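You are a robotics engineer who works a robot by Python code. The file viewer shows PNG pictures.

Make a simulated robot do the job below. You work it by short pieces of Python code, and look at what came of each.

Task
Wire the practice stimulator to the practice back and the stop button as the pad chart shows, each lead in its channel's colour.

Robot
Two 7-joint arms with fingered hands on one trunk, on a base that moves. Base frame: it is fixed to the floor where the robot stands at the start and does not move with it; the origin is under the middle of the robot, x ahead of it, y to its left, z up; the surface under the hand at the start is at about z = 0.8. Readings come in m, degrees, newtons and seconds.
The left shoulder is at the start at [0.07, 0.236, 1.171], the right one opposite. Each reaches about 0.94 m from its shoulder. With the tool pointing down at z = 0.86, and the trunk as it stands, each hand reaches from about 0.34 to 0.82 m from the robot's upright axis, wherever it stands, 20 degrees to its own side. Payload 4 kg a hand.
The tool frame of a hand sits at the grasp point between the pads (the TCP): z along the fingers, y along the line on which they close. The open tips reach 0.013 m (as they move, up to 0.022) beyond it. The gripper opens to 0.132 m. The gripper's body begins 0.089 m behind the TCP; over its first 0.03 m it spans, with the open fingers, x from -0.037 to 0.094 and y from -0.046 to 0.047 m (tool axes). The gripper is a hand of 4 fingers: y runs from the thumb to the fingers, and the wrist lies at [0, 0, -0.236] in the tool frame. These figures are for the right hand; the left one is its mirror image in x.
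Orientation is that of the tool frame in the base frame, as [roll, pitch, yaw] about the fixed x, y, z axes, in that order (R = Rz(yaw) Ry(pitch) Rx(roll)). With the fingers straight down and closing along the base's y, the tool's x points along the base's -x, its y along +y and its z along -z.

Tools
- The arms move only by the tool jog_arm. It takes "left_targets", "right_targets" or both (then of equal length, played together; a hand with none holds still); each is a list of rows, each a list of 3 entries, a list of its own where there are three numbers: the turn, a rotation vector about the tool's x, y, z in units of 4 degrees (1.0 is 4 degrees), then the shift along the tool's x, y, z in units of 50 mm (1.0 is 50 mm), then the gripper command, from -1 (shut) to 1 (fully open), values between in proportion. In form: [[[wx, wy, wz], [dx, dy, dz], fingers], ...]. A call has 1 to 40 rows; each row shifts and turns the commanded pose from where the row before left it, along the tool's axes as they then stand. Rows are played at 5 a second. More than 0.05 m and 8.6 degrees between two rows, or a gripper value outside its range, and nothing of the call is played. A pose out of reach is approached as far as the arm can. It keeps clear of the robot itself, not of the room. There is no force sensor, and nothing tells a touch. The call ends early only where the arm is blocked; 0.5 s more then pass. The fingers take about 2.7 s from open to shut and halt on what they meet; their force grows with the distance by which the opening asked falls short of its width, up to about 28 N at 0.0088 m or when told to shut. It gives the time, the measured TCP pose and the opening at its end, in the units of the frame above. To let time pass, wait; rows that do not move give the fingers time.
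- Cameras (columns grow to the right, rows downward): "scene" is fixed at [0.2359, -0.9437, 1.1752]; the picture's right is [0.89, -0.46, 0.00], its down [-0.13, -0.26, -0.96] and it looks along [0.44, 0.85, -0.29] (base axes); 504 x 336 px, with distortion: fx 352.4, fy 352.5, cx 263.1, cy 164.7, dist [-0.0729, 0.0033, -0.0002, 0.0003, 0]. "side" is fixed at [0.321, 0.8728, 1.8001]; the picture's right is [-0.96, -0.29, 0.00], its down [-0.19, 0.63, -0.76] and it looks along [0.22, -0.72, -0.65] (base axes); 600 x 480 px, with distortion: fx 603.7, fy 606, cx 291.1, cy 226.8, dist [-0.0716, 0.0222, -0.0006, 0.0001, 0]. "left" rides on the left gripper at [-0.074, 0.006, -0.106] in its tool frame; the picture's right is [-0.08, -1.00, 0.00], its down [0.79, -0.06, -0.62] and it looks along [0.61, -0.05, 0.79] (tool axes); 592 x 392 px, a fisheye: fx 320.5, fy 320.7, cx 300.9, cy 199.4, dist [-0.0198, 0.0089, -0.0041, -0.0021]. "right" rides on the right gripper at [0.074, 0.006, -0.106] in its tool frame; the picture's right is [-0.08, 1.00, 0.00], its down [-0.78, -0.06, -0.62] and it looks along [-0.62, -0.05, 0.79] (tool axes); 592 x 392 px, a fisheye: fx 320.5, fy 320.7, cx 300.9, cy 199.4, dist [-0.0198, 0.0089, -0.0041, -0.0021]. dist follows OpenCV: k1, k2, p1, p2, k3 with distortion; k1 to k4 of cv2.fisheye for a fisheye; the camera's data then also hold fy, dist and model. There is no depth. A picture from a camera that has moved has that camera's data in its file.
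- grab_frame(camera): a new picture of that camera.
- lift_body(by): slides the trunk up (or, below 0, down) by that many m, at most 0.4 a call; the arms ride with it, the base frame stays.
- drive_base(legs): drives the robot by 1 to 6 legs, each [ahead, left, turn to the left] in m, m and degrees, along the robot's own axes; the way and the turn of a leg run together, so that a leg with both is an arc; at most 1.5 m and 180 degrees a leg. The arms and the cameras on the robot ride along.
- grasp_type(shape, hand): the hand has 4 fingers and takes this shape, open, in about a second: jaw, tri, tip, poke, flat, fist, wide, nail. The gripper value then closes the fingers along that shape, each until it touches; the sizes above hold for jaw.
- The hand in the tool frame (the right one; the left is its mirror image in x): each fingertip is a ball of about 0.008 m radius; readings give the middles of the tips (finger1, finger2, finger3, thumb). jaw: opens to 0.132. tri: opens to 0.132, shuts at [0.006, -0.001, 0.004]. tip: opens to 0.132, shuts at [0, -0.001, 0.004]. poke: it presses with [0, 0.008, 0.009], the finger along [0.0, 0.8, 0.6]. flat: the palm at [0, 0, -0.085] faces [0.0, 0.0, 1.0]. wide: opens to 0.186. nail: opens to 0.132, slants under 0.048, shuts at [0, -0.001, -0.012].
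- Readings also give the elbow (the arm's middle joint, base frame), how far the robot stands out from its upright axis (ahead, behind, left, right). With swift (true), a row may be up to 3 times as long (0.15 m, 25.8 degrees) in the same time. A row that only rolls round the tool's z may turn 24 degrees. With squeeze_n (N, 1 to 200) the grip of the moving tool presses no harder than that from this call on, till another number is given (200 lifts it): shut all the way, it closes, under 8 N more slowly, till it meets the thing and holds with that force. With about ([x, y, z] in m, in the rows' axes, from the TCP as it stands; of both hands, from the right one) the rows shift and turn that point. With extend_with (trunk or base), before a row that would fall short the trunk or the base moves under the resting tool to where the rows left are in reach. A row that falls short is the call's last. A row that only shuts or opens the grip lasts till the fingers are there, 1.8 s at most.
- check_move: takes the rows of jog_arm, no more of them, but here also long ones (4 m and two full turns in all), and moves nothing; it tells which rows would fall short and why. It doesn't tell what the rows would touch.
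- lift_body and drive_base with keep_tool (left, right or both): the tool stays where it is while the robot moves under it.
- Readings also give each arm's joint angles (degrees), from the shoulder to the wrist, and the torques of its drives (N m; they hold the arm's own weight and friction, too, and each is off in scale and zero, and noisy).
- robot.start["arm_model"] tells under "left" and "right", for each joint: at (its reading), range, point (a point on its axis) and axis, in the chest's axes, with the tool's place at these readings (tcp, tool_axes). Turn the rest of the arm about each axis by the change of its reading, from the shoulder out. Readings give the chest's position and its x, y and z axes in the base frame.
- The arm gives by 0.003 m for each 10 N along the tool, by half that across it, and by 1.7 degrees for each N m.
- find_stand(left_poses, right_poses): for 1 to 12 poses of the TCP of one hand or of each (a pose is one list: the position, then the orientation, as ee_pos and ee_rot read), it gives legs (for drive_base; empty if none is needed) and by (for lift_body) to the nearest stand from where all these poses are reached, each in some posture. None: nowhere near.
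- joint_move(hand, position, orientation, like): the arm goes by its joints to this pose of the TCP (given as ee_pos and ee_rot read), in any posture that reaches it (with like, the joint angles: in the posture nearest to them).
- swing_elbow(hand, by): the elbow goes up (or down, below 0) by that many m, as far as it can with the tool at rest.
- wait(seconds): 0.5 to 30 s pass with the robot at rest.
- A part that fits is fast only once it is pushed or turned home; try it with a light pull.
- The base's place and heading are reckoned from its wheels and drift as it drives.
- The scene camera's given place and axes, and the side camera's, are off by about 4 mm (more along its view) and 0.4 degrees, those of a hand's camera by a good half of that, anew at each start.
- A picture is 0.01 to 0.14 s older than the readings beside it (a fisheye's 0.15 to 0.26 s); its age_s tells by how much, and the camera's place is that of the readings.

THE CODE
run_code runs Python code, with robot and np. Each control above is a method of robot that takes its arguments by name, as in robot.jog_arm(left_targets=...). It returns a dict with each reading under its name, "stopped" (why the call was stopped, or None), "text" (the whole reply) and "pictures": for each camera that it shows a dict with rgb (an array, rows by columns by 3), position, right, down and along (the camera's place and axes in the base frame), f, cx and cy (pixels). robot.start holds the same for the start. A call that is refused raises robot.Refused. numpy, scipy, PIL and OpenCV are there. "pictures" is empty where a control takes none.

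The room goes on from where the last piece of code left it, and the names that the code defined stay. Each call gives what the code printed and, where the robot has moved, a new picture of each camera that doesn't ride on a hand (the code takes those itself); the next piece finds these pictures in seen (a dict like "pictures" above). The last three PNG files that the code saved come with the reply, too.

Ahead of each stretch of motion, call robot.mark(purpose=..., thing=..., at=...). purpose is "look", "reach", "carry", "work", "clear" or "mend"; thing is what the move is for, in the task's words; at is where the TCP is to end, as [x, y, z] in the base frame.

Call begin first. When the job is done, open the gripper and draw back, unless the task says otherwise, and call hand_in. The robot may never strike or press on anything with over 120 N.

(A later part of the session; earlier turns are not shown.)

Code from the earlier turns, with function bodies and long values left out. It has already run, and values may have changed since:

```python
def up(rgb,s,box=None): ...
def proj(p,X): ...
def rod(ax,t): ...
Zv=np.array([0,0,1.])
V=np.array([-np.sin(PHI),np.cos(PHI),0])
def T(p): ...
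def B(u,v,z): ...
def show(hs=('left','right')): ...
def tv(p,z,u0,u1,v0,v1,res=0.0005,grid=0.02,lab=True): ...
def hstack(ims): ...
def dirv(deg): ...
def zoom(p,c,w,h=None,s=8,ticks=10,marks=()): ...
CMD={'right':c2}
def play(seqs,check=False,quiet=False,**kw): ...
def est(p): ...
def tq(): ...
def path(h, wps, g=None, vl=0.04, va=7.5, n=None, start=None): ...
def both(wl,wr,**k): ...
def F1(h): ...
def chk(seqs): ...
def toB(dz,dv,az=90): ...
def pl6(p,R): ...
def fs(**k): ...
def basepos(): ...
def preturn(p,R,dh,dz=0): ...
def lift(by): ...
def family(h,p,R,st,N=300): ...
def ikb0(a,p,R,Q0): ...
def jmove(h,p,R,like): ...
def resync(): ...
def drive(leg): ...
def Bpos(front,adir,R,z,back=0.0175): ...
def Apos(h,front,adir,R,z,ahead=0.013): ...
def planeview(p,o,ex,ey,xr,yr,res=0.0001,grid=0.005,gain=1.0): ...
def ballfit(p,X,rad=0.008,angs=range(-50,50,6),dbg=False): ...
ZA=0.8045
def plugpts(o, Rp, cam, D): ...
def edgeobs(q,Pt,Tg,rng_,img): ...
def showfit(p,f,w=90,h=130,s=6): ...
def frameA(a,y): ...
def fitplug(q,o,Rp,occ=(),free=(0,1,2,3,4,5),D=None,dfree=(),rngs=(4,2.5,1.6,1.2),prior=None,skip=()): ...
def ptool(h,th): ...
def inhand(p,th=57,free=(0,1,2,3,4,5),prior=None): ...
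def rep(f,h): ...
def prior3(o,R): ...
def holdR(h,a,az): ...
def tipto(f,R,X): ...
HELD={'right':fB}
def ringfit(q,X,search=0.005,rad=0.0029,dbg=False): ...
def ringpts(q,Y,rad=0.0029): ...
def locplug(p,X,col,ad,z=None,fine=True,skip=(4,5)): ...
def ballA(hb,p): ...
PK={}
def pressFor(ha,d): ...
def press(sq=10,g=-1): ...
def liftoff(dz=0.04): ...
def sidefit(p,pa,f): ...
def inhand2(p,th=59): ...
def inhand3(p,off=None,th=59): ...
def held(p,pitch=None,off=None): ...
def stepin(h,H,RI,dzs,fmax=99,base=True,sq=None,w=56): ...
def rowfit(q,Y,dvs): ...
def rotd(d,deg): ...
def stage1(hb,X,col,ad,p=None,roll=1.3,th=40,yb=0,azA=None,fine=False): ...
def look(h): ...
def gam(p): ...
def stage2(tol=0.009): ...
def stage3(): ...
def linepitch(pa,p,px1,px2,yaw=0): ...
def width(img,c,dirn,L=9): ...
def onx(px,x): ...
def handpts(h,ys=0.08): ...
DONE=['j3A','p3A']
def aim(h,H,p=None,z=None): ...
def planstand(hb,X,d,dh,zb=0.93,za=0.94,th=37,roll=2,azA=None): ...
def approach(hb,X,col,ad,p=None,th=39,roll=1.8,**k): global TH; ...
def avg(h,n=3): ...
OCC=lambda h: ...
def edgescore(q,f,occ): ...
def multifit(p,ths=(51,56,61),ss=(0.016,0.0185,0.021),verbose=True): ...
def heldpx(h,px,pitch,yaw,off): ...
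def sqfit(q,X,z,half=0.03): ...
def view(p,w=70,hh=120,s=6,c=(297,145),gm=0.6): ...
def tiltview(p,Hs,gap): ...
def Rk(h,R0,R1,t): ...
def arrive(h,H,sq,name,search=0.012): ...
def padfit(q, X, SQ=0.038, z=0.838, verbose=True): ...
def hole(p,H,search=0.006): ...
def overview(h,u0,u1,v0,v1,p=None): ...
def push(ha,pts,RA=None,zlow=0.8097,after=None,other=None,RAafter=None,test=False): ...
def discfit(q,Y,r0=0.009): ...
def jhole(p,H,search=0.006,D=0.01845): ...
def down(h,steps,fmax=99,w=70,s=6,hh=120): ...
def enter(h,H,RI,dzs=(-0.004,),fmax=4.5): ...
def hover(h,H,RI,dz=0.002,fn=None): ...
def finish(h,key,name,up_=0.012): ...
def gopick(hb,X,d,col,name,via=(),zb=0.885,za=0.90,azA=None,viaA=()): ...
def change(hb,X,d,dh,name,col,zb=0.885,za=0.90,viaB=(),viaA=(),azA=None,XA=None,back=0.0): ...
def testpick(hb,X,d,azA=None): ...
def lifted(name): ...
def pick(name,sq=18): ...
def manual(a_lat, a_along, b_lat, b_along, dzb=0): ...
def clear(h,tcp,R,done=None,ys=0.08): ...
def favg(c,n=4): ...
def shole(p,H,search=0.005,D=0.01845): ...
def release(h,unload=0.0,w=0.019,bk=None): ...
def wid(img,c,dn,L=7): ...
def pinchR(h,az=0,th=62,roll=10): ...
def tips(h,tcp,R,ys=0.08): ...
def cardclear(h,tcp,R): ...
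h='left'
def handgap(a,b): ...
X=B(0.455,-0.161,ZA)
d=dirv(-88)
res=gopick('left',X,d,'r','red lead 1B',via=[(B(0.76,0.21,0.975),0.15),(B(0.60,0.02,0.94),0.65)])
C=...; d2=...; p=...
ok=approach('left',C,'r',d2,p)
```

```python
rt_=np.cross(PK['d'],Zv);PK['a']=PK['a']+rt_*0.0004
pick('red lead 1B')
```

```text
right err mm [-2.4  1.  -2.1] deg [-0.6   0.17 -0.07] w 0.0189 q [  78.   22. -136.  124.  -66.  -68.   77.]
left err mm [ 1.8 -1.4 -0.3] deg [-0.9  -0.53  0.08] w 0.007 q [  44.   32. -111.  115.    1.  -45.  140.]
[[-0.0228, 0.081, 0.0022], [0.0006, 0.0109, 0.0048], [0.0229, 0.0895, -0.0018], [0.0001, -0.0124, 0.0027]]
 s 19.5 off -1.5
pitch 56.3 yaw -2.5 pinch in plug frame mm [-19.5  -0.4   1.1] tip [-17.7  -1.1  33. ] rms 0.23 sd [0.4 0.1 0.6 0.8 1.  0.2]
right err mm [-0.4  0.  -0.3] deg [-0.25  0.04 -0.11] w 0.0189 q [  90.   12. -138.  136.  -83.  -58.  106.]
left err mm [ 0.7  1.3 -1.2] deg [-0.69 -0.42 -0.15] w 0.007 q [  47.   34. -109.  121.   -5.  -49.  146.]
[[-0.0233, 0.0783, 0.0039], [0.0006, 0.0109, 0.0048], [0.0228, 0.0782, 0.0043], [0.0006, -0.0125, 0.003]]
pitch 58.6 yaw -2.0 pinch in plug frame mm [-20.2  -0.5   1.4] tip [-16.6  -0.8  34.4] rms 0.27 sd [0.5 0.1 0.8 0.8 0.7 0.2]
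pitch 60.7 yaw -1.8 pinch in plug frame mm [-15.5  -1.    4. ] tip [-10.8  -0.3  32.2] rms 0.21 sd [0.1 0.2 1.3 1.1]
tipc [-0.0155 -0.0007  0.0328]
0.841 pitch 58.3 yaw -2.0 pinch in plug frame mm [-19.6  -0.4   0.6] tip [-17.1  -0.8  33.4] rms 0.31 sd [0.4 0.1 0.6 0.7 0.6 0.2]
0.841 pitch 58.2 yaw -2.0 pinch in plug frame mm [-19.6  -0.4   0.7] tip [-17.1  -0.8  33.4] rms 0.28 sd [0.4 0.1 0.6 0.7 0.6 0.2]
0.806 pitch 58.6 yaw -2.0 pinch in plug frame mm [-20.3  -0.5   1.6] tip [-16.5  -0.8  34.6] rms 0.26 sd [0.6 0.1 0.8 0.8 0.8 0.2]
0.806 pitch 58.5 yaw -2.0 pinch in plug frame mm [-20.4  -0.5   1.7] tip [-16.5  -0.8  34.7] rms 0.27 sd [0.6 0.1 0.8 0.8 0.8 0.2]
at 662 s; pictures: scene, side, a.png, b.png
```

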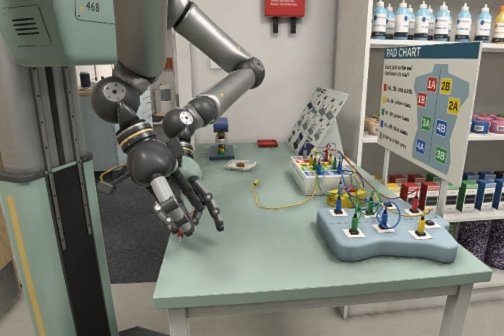

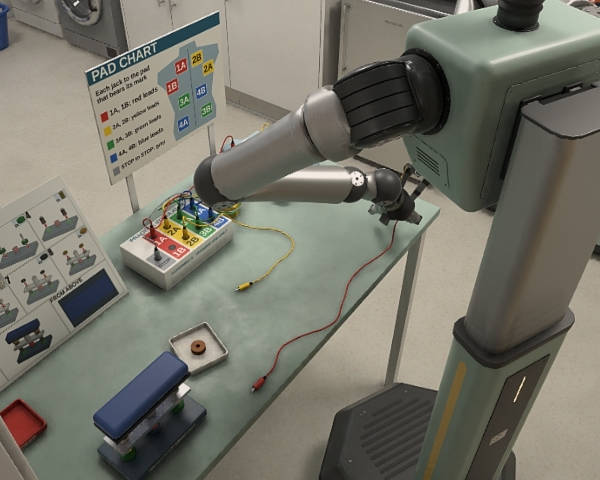

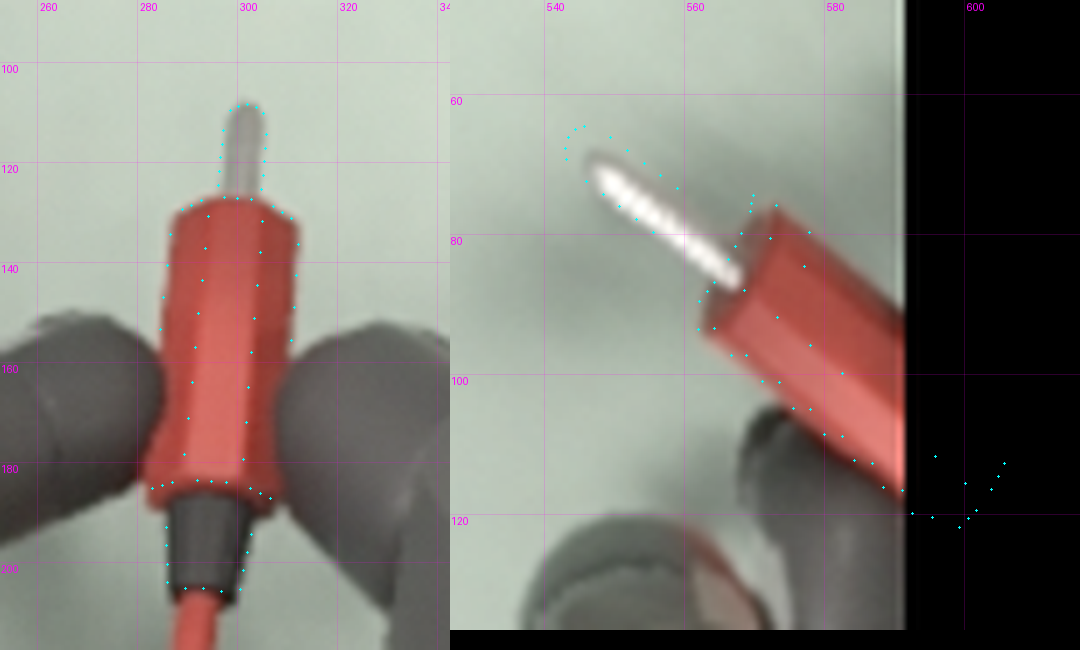

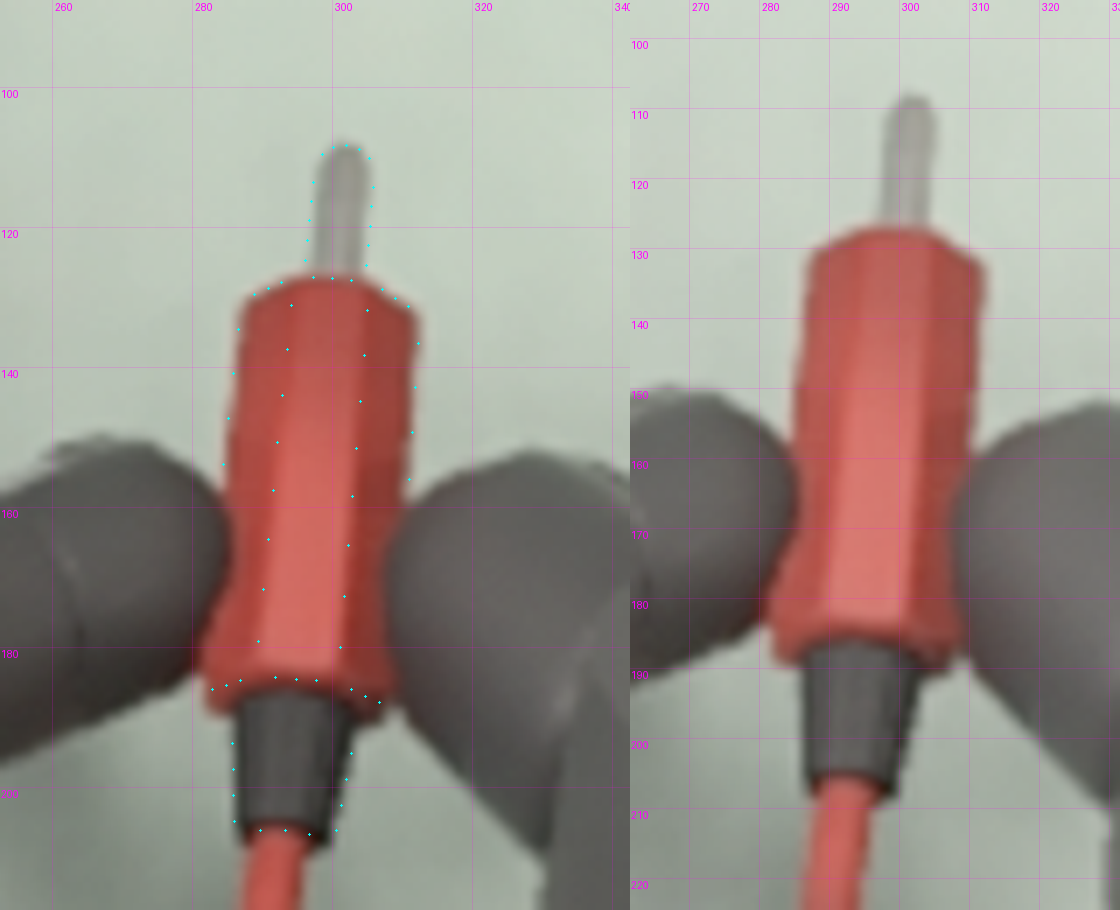

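```python
h='left';f=heldpx(h,(301.8,111.8),58.3,-2.0,-0.0012);HELD[h]=f
R0=CMD[h][1];Rd=rod(Zv,np.radians(8))@R0
wl=[(B(0.55,-0.20,0.862),R0),(B(0.625,-0.275,0.865),Rd)]
Rr=rod(Zv,np.radians(-25))@CMD['right'][1]
wr=[(B(0.565,-0.35,0.945),Rk('right',CMD['right'][1],Rr,0.5)),(B(0.63,-0.44,0.955),Rr)]
sq=both(wl,wr,vl=0.03);t=chk(sq);print(len(sq[h]),t)
g_=[round(float(handgap(a,b)),3) for a,b in zip(sq['left'],sq['right'])];print(g_)
if t.startswith('every') and min(g_)>0.012:
    robot.mark(purpose='carry',thing='red lead 1B',at=wl[-1][0].round(3).tolist())
    r=play({k:v+v[-1:] for k,v in sq.items()})
    sd=favg('side');tv(sd,0.804,0.40,1.0,-0.32,0.72,0.0008,0.05).save('b.png');p=look(h);hstack([up(gam(p)['rgb'],1.5),view(p,70,130,5,(297,160))]).save('a.png')
H=B(0.824,0.276,0.8585)
for az in(-100,-90,-80,-70,-60,-50): RI=holdR(h,f['a'],az);tcp=tipto(f,RI,H-[0,0,0.014]);print(az,clear(h,tcp,RI),'card',cardclear(h,tcp,RI))
```

```text
tipc [-16.   -0.7  32.7]
10 every row is in reach
[0.029, 0.032, 0.035, 0.039, 0.043, 0.044, 0.045, 0.047, 0.049, 0.05]
left err mm [0.3 0.5 1.9] deg [-0.7  -0.33  0.09] w 0.007 q [ 48.  21. -82.  93. -32. -37. 156.]
right err mm [-0.1  1.7 -1.2] deg [0.09 0.05 0.18] w 0.0189 q [  98.   30. -128.  105.  -66.  -34.   71.]
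-100 thumb 9(j1A) | f2 13(stim) | spare_lo 21(stim) | spare_hi 41(stim) | cam 59(jS) card 52
-90 thumb 12(stim) | f2 13(stim) | spare_lo 25(stim) | spare_hi 40(stim) | cam 58(jS) card 70
-80 thumb 12(stim) | f2 13(stim) | spare_lo 28(stim) | spare_hi 37(stim) | cam 59(jS) card 89
-70 thumb 12(stim) | f2 13(stim) | spare_lo 28(stim) | spare_hi 34(stim) | cam 60(stim) card 94
-60 thumb 12(stim) | f2 13(stim) | spare_lo 25(stim) | spare_hi 31(stim) | cam 59(stim) card 93
-50 thumb 8(jS) | f2 13(stim) | spare_lo 21(stim) | spare_hi 29(stim) | cam 61(stim) card 94
at 665 s; pictures: scene, side, b.png, a.png
```

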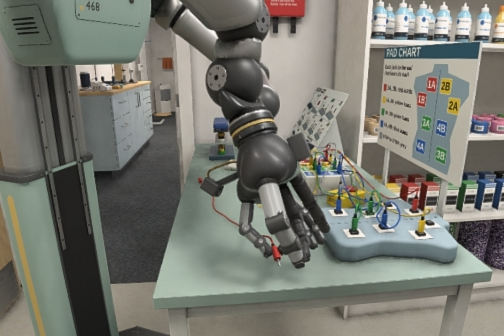

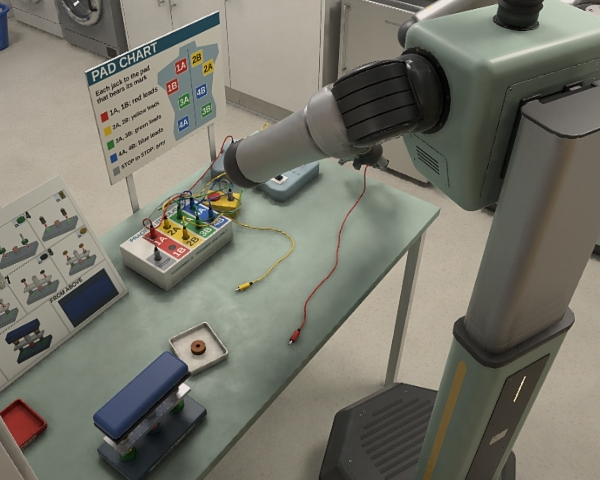

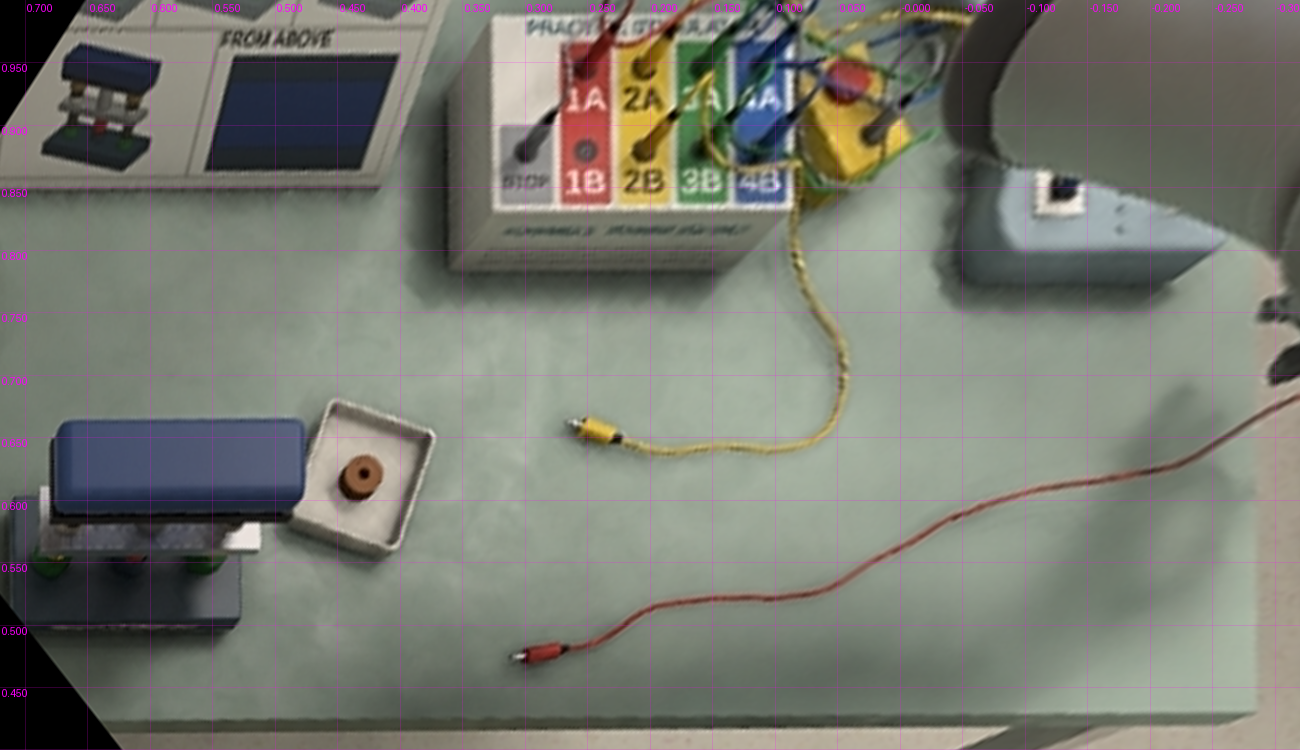

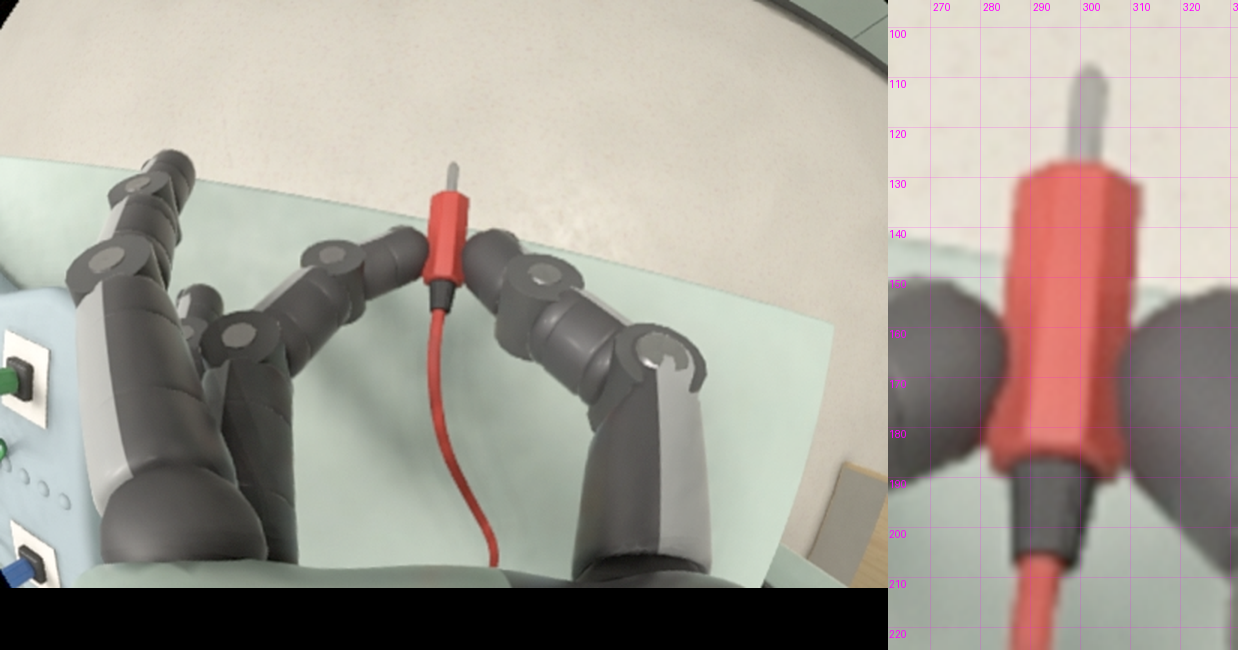

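```python
f=heldpx(h,(301.9,111.3),58.3,-2.0,-0.0012);HELD[h]=f
RI=holdR(h,f['a'],-92);R0=CMD[h][1]
end=tipto(f,RI,H+[0,0,0.032]-V*0.014)
wps=[(B(0.665,-0.12,0.94),Rk(h,R0,RI,0.25)),(B(0.74,0.10,0.99),Rk(h,R0,RI,0.7)),(B(0.805,0.23,0.985),Rk(h,R0,RI,0.95)),(end,RI)]
sq={h:path(h,wps,vl=0.045,va=8.2)}
for s in sq[h][-7:]: print(T(s[0]).round(3),clear(h,s[0],s[1]))
t=chk(sq);print(len(sq[h]),t)
if t.startswith('every'):
    p,Y=arrive(h,H,sq,'red lead 1B',search=0.012)
    sd=favg('side');tv(sd,0.804,0.40,1.0,-0.12,0.52,0.0008,0.05).save('c.png')
```

```text
tipc [-16.2  -0.8  32.9]
[0.76  0.144 0.99 ] thumb 91(j4B) | f2 108(j4B) | spare_lo 165(stim) | spare_hi 170(j4B) | cam 167(j2B)
[0.771 0.166 0.989] thumb 88(j3B) | f2 102(j4B) | spare_lo 156(stim) | spare_hi 159(j4B) | cam 157(j2B)
[0.782 0.188 0.988] thumb 81(j3B) | f2 95(j3B) | spare_lo 146(stim) | spare_hi 149(j4B) | cam 142(jS)
[0.795 0.211 0.987] thumb 80(j3B) | f2 89(j3B) | spare_lo 134(stim) | spare_hi 142(j3B) | cam 129(jS)
[0.809 0.237 0.981] thumb 72(j2B) | f2 77(j2B) | spare_lo 114(j2B) | spare_hi 128(j3B) | cam 120(jS)
[0.82  0.258 0.944] thumb 40(j2B) | f2 42(j2B) | spare_lo 76(stim) | spare_hi 93(j2B) | cam 90(jS)
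[0.825 0.266 0.929] thumb 32(j2B) | f2 32(j2B) | spare_lo 58(stim) | spare_hi 81(stim) | cam 80(jS)
25 every row is in reach
left err mm [-3.5  1.  -2.2] deg [ 0.44  0.23 -0.3 ] w 0.0065 q [ 68.  81. -93.  86. -50.  27. -58.]
ring [0.8268 0.2754 0.8585] 0.72
at 671 s; pictures: scene, side, a.png, b.png, c.png
```

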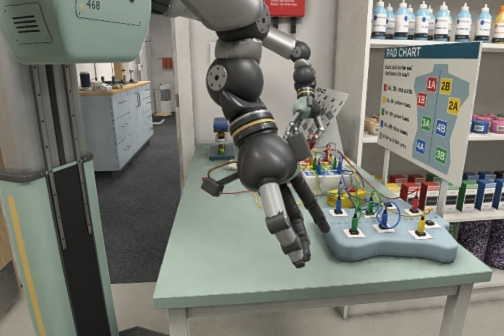

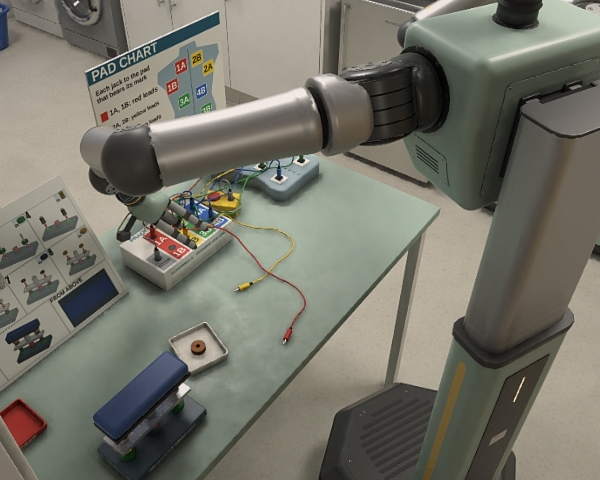

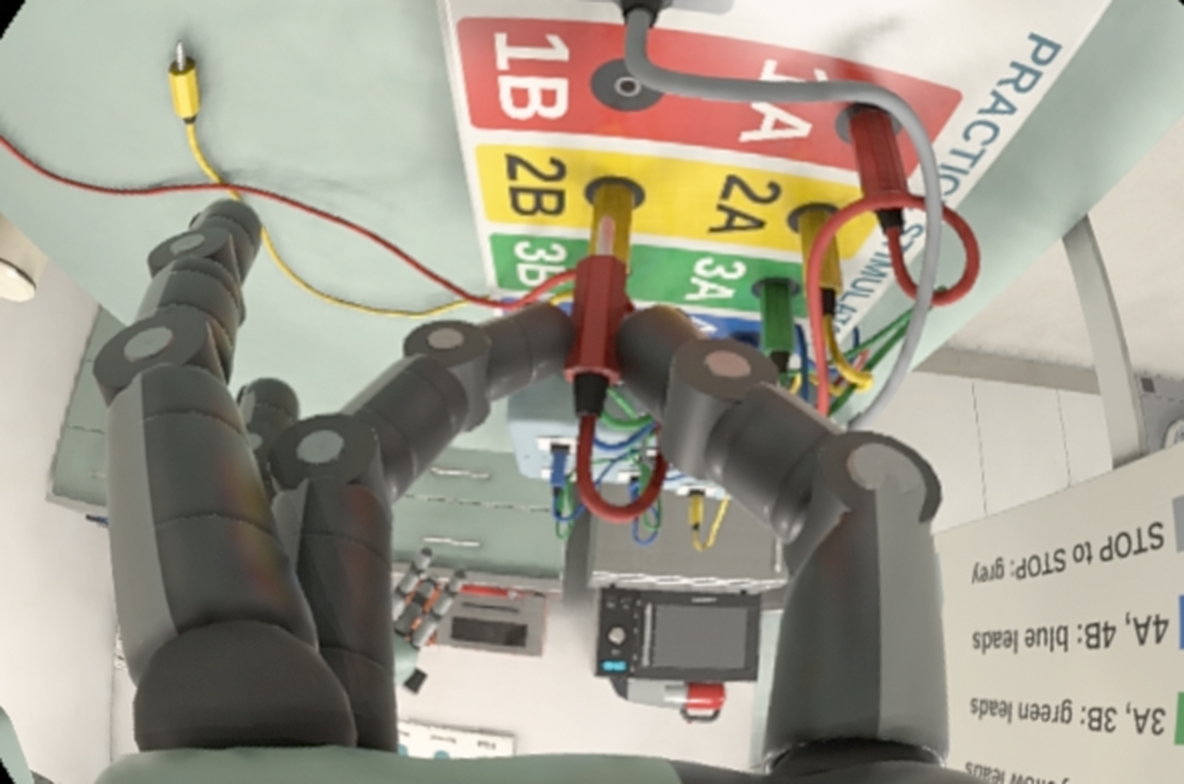

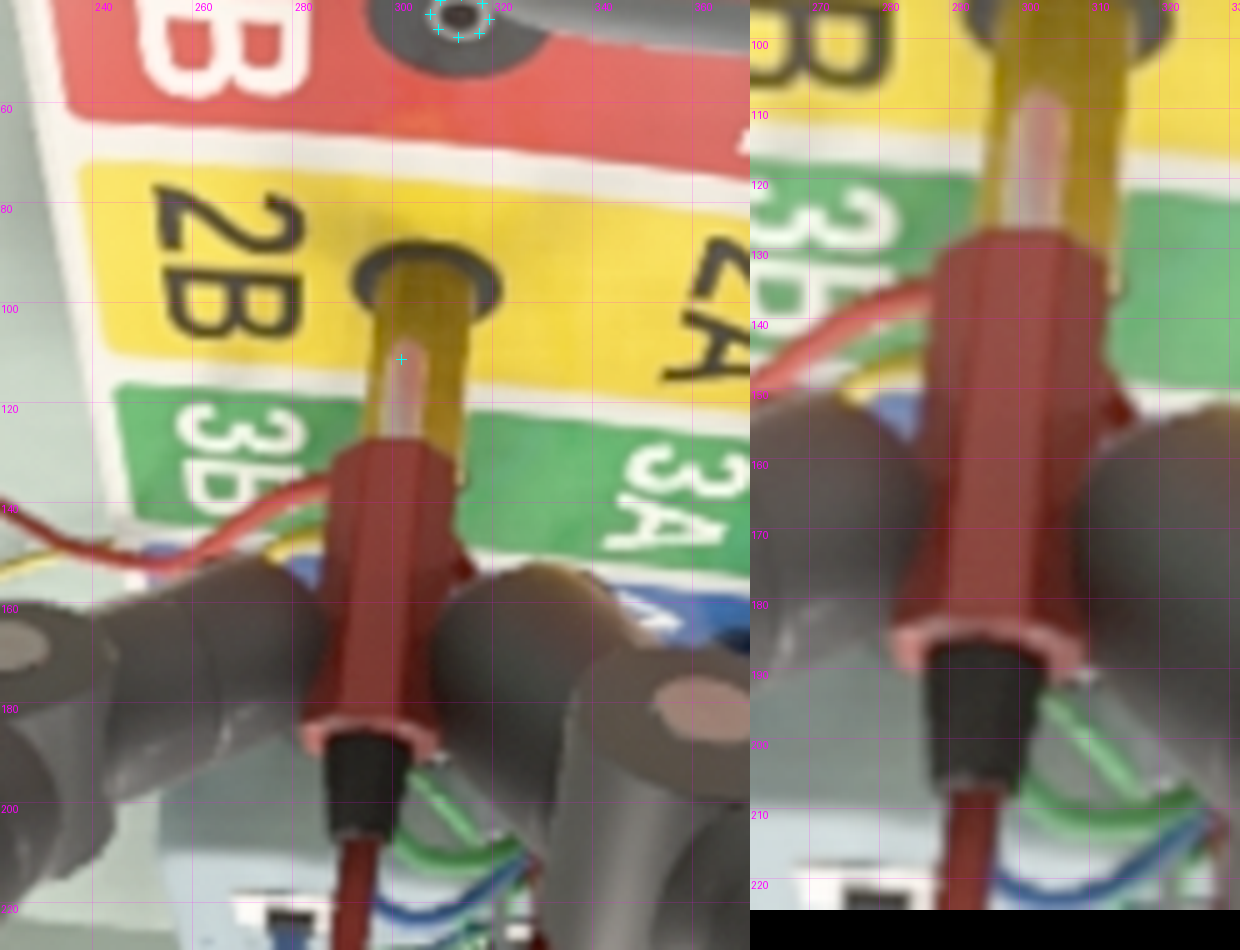

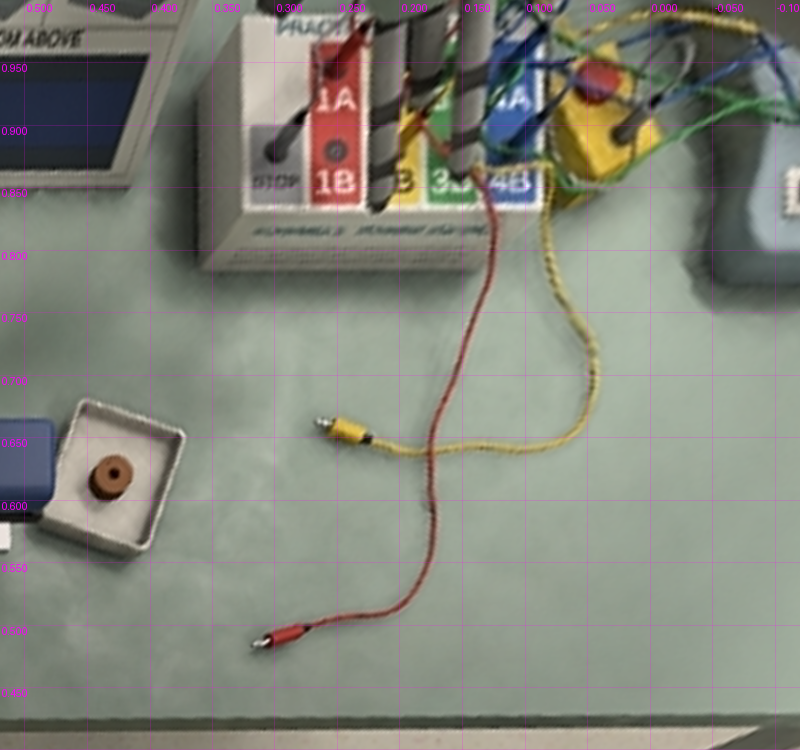

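```python
f=heldpx(h,(302.7,111.1),58.3,-2.6,-0.0012);HELD[h]=f;RI=holdR(h,f['a'],-92)
H=B(0.8255,0.2765,0.8592)
robot.mark(purpose='work',thing='red lead into jack 1B',at=tipto(f,RI,H-[0,0,0.014]).round(3).tolist())
w=[(tipto(f,RI,H-V*0.015+[0,0,0.007]),RI),(tipto(f,RI,H+[0,0,0.0045]),RI)];print(clear(h,*w[0]))
s=path(h,w,vl=0.012);r=play({h:s+s[-1:]*2});PK['tb']=tq()[h];p=avg(h,4);H2=jhole(p,H);q=est(p);tip=p['cmd'][0]+p['cmd'][1]@f['tipc']-Zv*0.002;print((T(H2-tip)*1000).round(1))
hstack([up(gam(p)['rgb'],1.5),zoom(gam(p),(300,130),110,130,5,10,marks=ringpts(q,H2)+[proj(q,tip)])]).save('a.png')
```

```text
tipc [-16.2  -1.2  33.1]
thumb 19(j2B) | f2 18(j2B) | spare_lo 38(stim) | spare_hi 59(stim) | cam 61(jS)
left err mm [-2.5  1.  -2. ] deg [ 0.41  0.36 -0.4 ] w 0.0065 q [ 65.  78. -94.  80. -48.  29. -61.]
 ring [0.8249 0.2743 0.8592] 0.28 k [0.992] -> [0.8249 0.2753 0.86  ]
[-0.6 -1.2 -3.7]
at 673 s; pictures: scene, side, a.png
```

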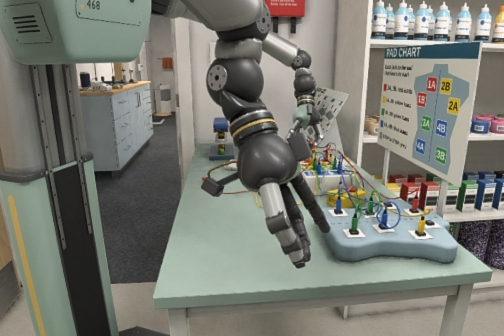

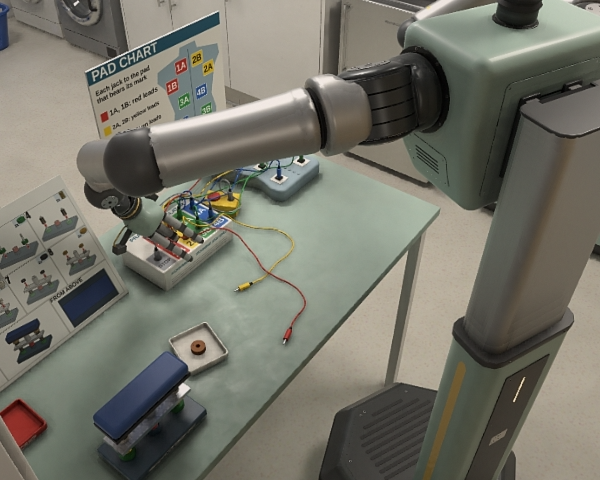

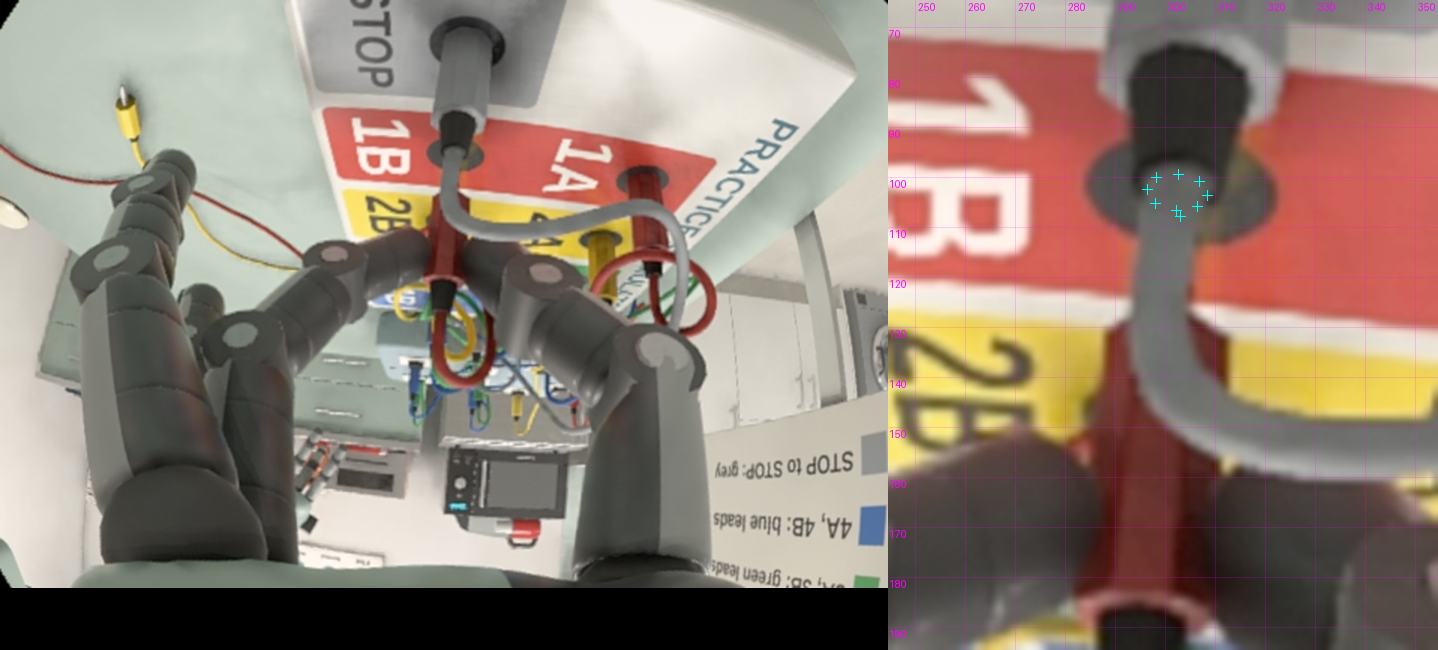

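```python
RI=holdR(h,f['a'],-76);H=B(0.825,0.2755,0.8595)
H2,im=hover(h,H,RI,0.0038,jhole);p=look(h);hstack([up(gam(p)['rgb'],1.5),im]).save('a.png')
```

```text
ring [0.8267 0.2747 0.8595] 0.87 k [1.] -> [0.8267 0.2747 0.8595]
 tip [0.825  0.2755 0.8633] hole-tip mm [ 1.7 -0.8 -3.8] err [-1.   2.4 -2. ]
at 674 s; pictures: scene, side, a.png
```

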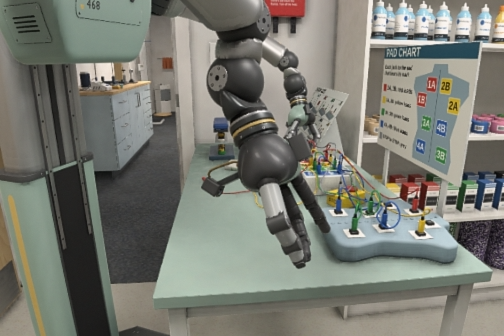

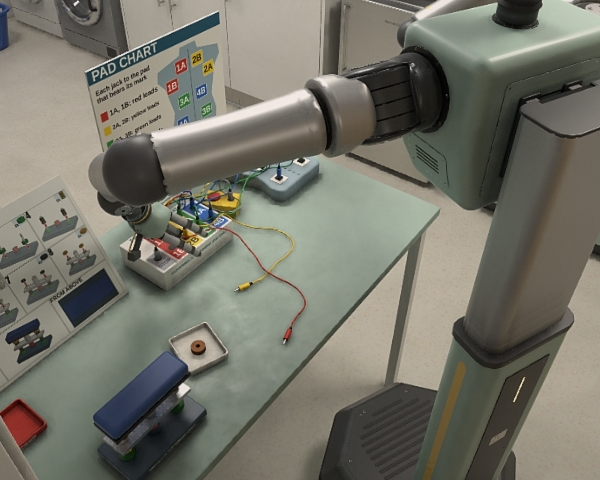

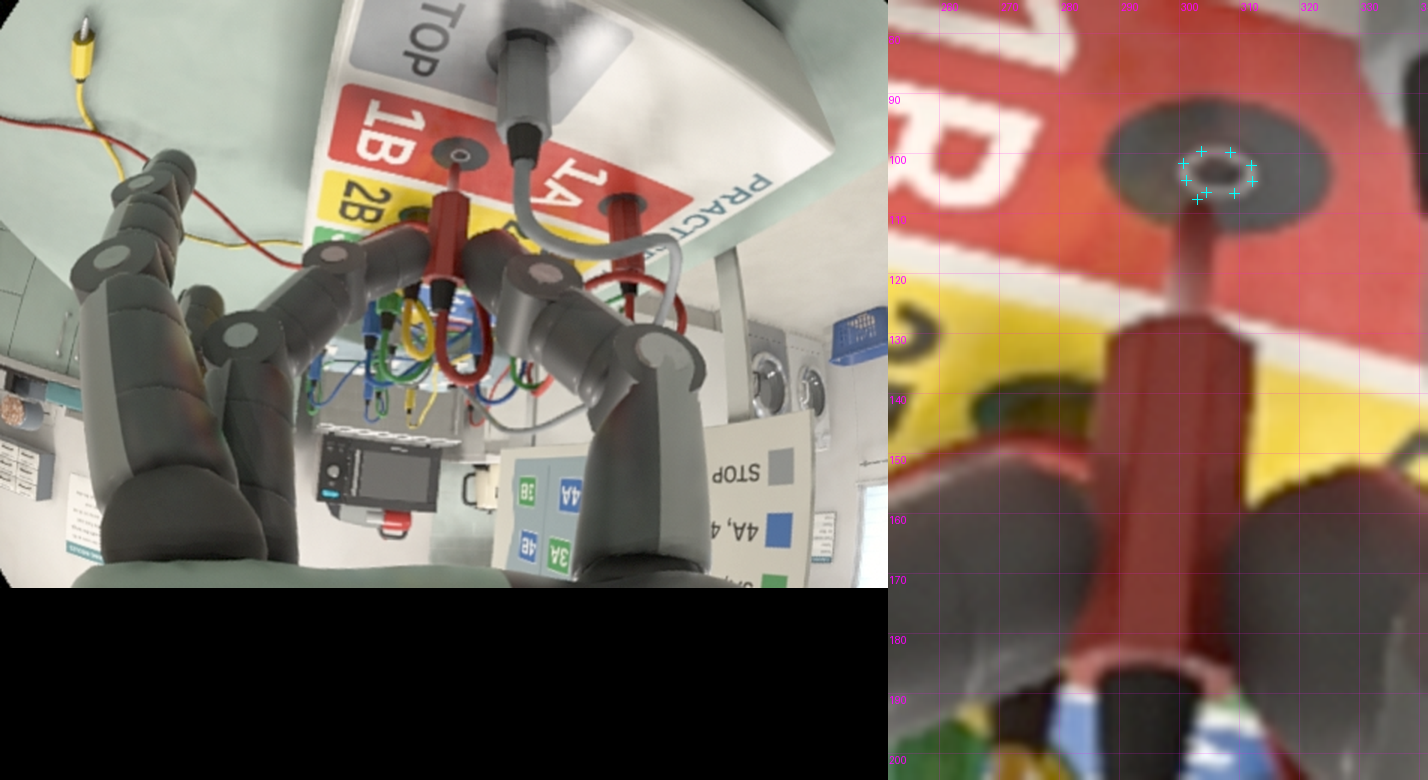

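```python
H=H2
ims,F=enter(h,H,RI,(-0.0045,));hstack(ims).save('a.png')
```

```text
-0.0045 [-0.6  0.   2. ] [-2.5  2.  -1.3] 0.0065
at 675 s; pictures: scene, side, a.png
```

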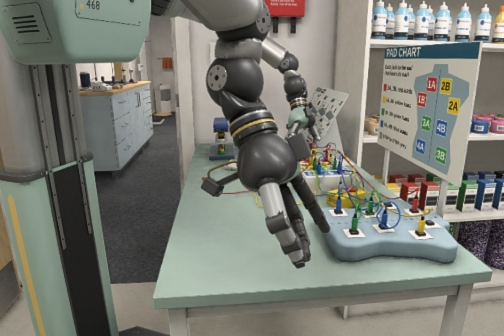

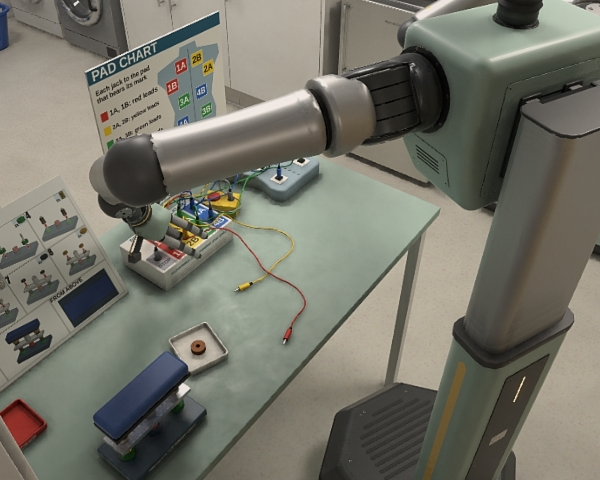

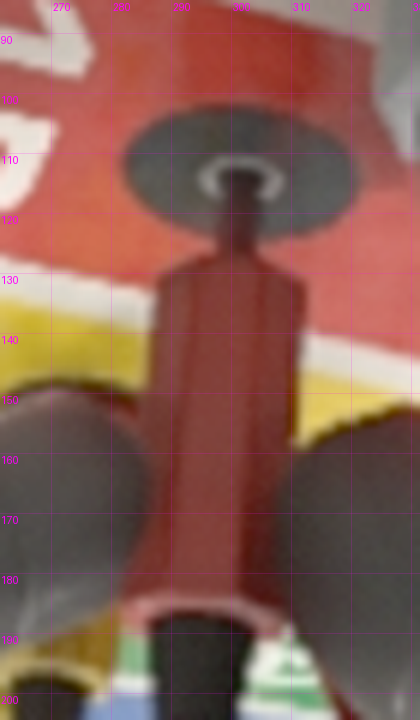

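```python
ims,F=down(h,[0.013,0.004,0.003,0.002],fmax=15);hstack(ims).save('a.png')
```

```text
0.013 [ 0.2 -0.   7. ] [-2.7  1.1  1.1] 0.0076
0.004 [-2.3  0.3 13. ] [-2.2  2.6  4.7] 0.0077
0.003 [-3.3  1.5 19. ] [-2.5  1.7  6.5] 0.0082
at 678 s; pictures: scene, side, a.png
```

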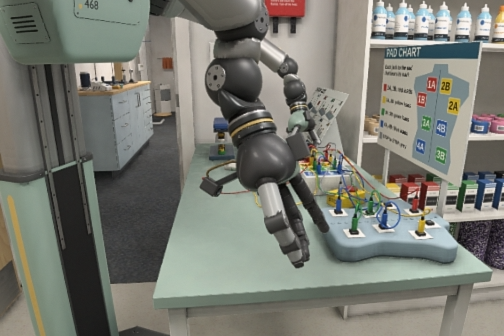

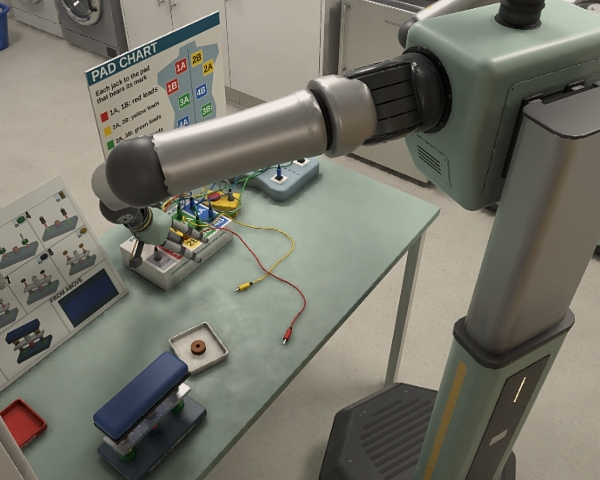

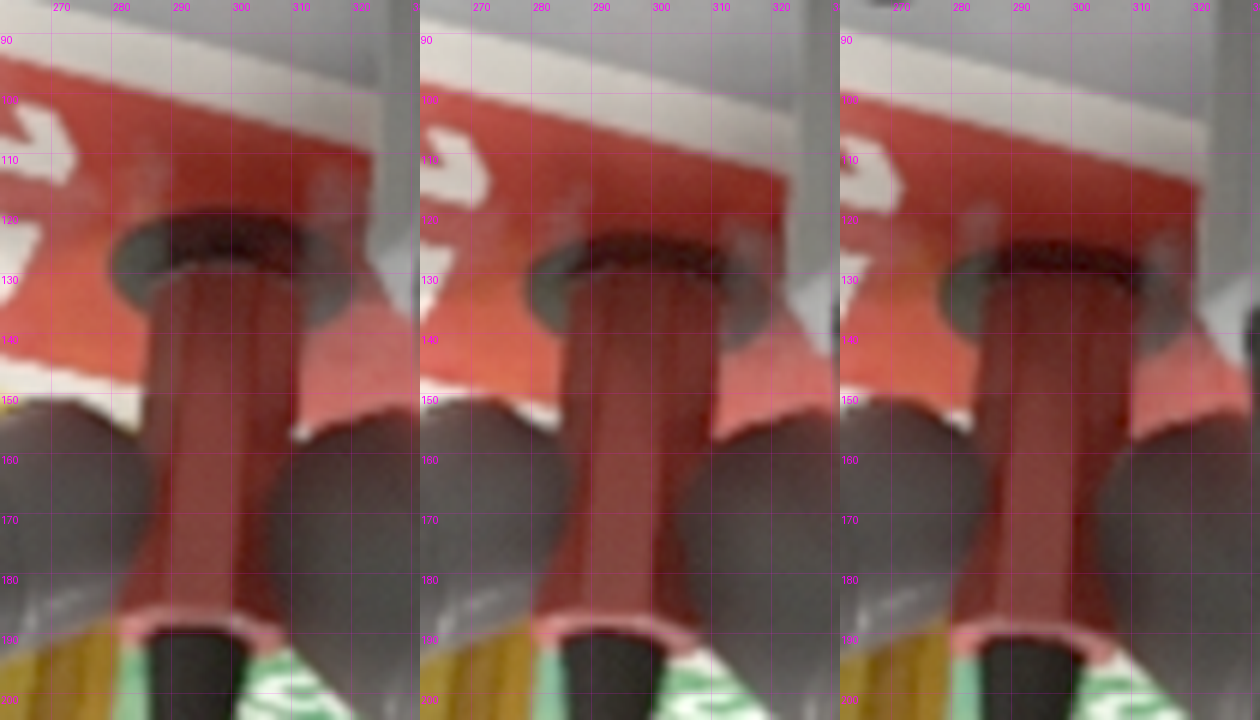

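```python
finish(h,'j1B','red lead 1B',0.0115);print(DONE)
p=look(h);up(gam(p)['rgb'],2).save('c.png');show()
```

```text
-0.0115 [-0.1  0.7 -4.7] [-2.7  2.5 -2.3] 0.0074
['j3A', 'p3A', 'j4A', 'p4A', 'p2A', 'j2A', 'j1A', 'p1A', 'p4B', 'j4B', 'pS', 'j3B', 'p3B', 'jS', 'j2B', 'j1B']
left uvz [0.8197 0.296  0.9363] rot [177.1, -32.0, -94.6] w 0.0193 q [60.5, 88.7, -88.4, 93.5, -40.7, 22.1, -42.4]
right uvz [ 0.63   -0.4384  0.9545] rot [-157.4, 26.2, 144.5] w 0.0189 q [97.8, 30.2, -127.6, 104.2, -65.8, -34.1, 70.4]
t 681.4 base [0.2074, -0.0265, -44.9] chest [0.2067 0.0463 1.3626]
at 681 s; pictures: scene, side, a.png, b.png, c.png
```

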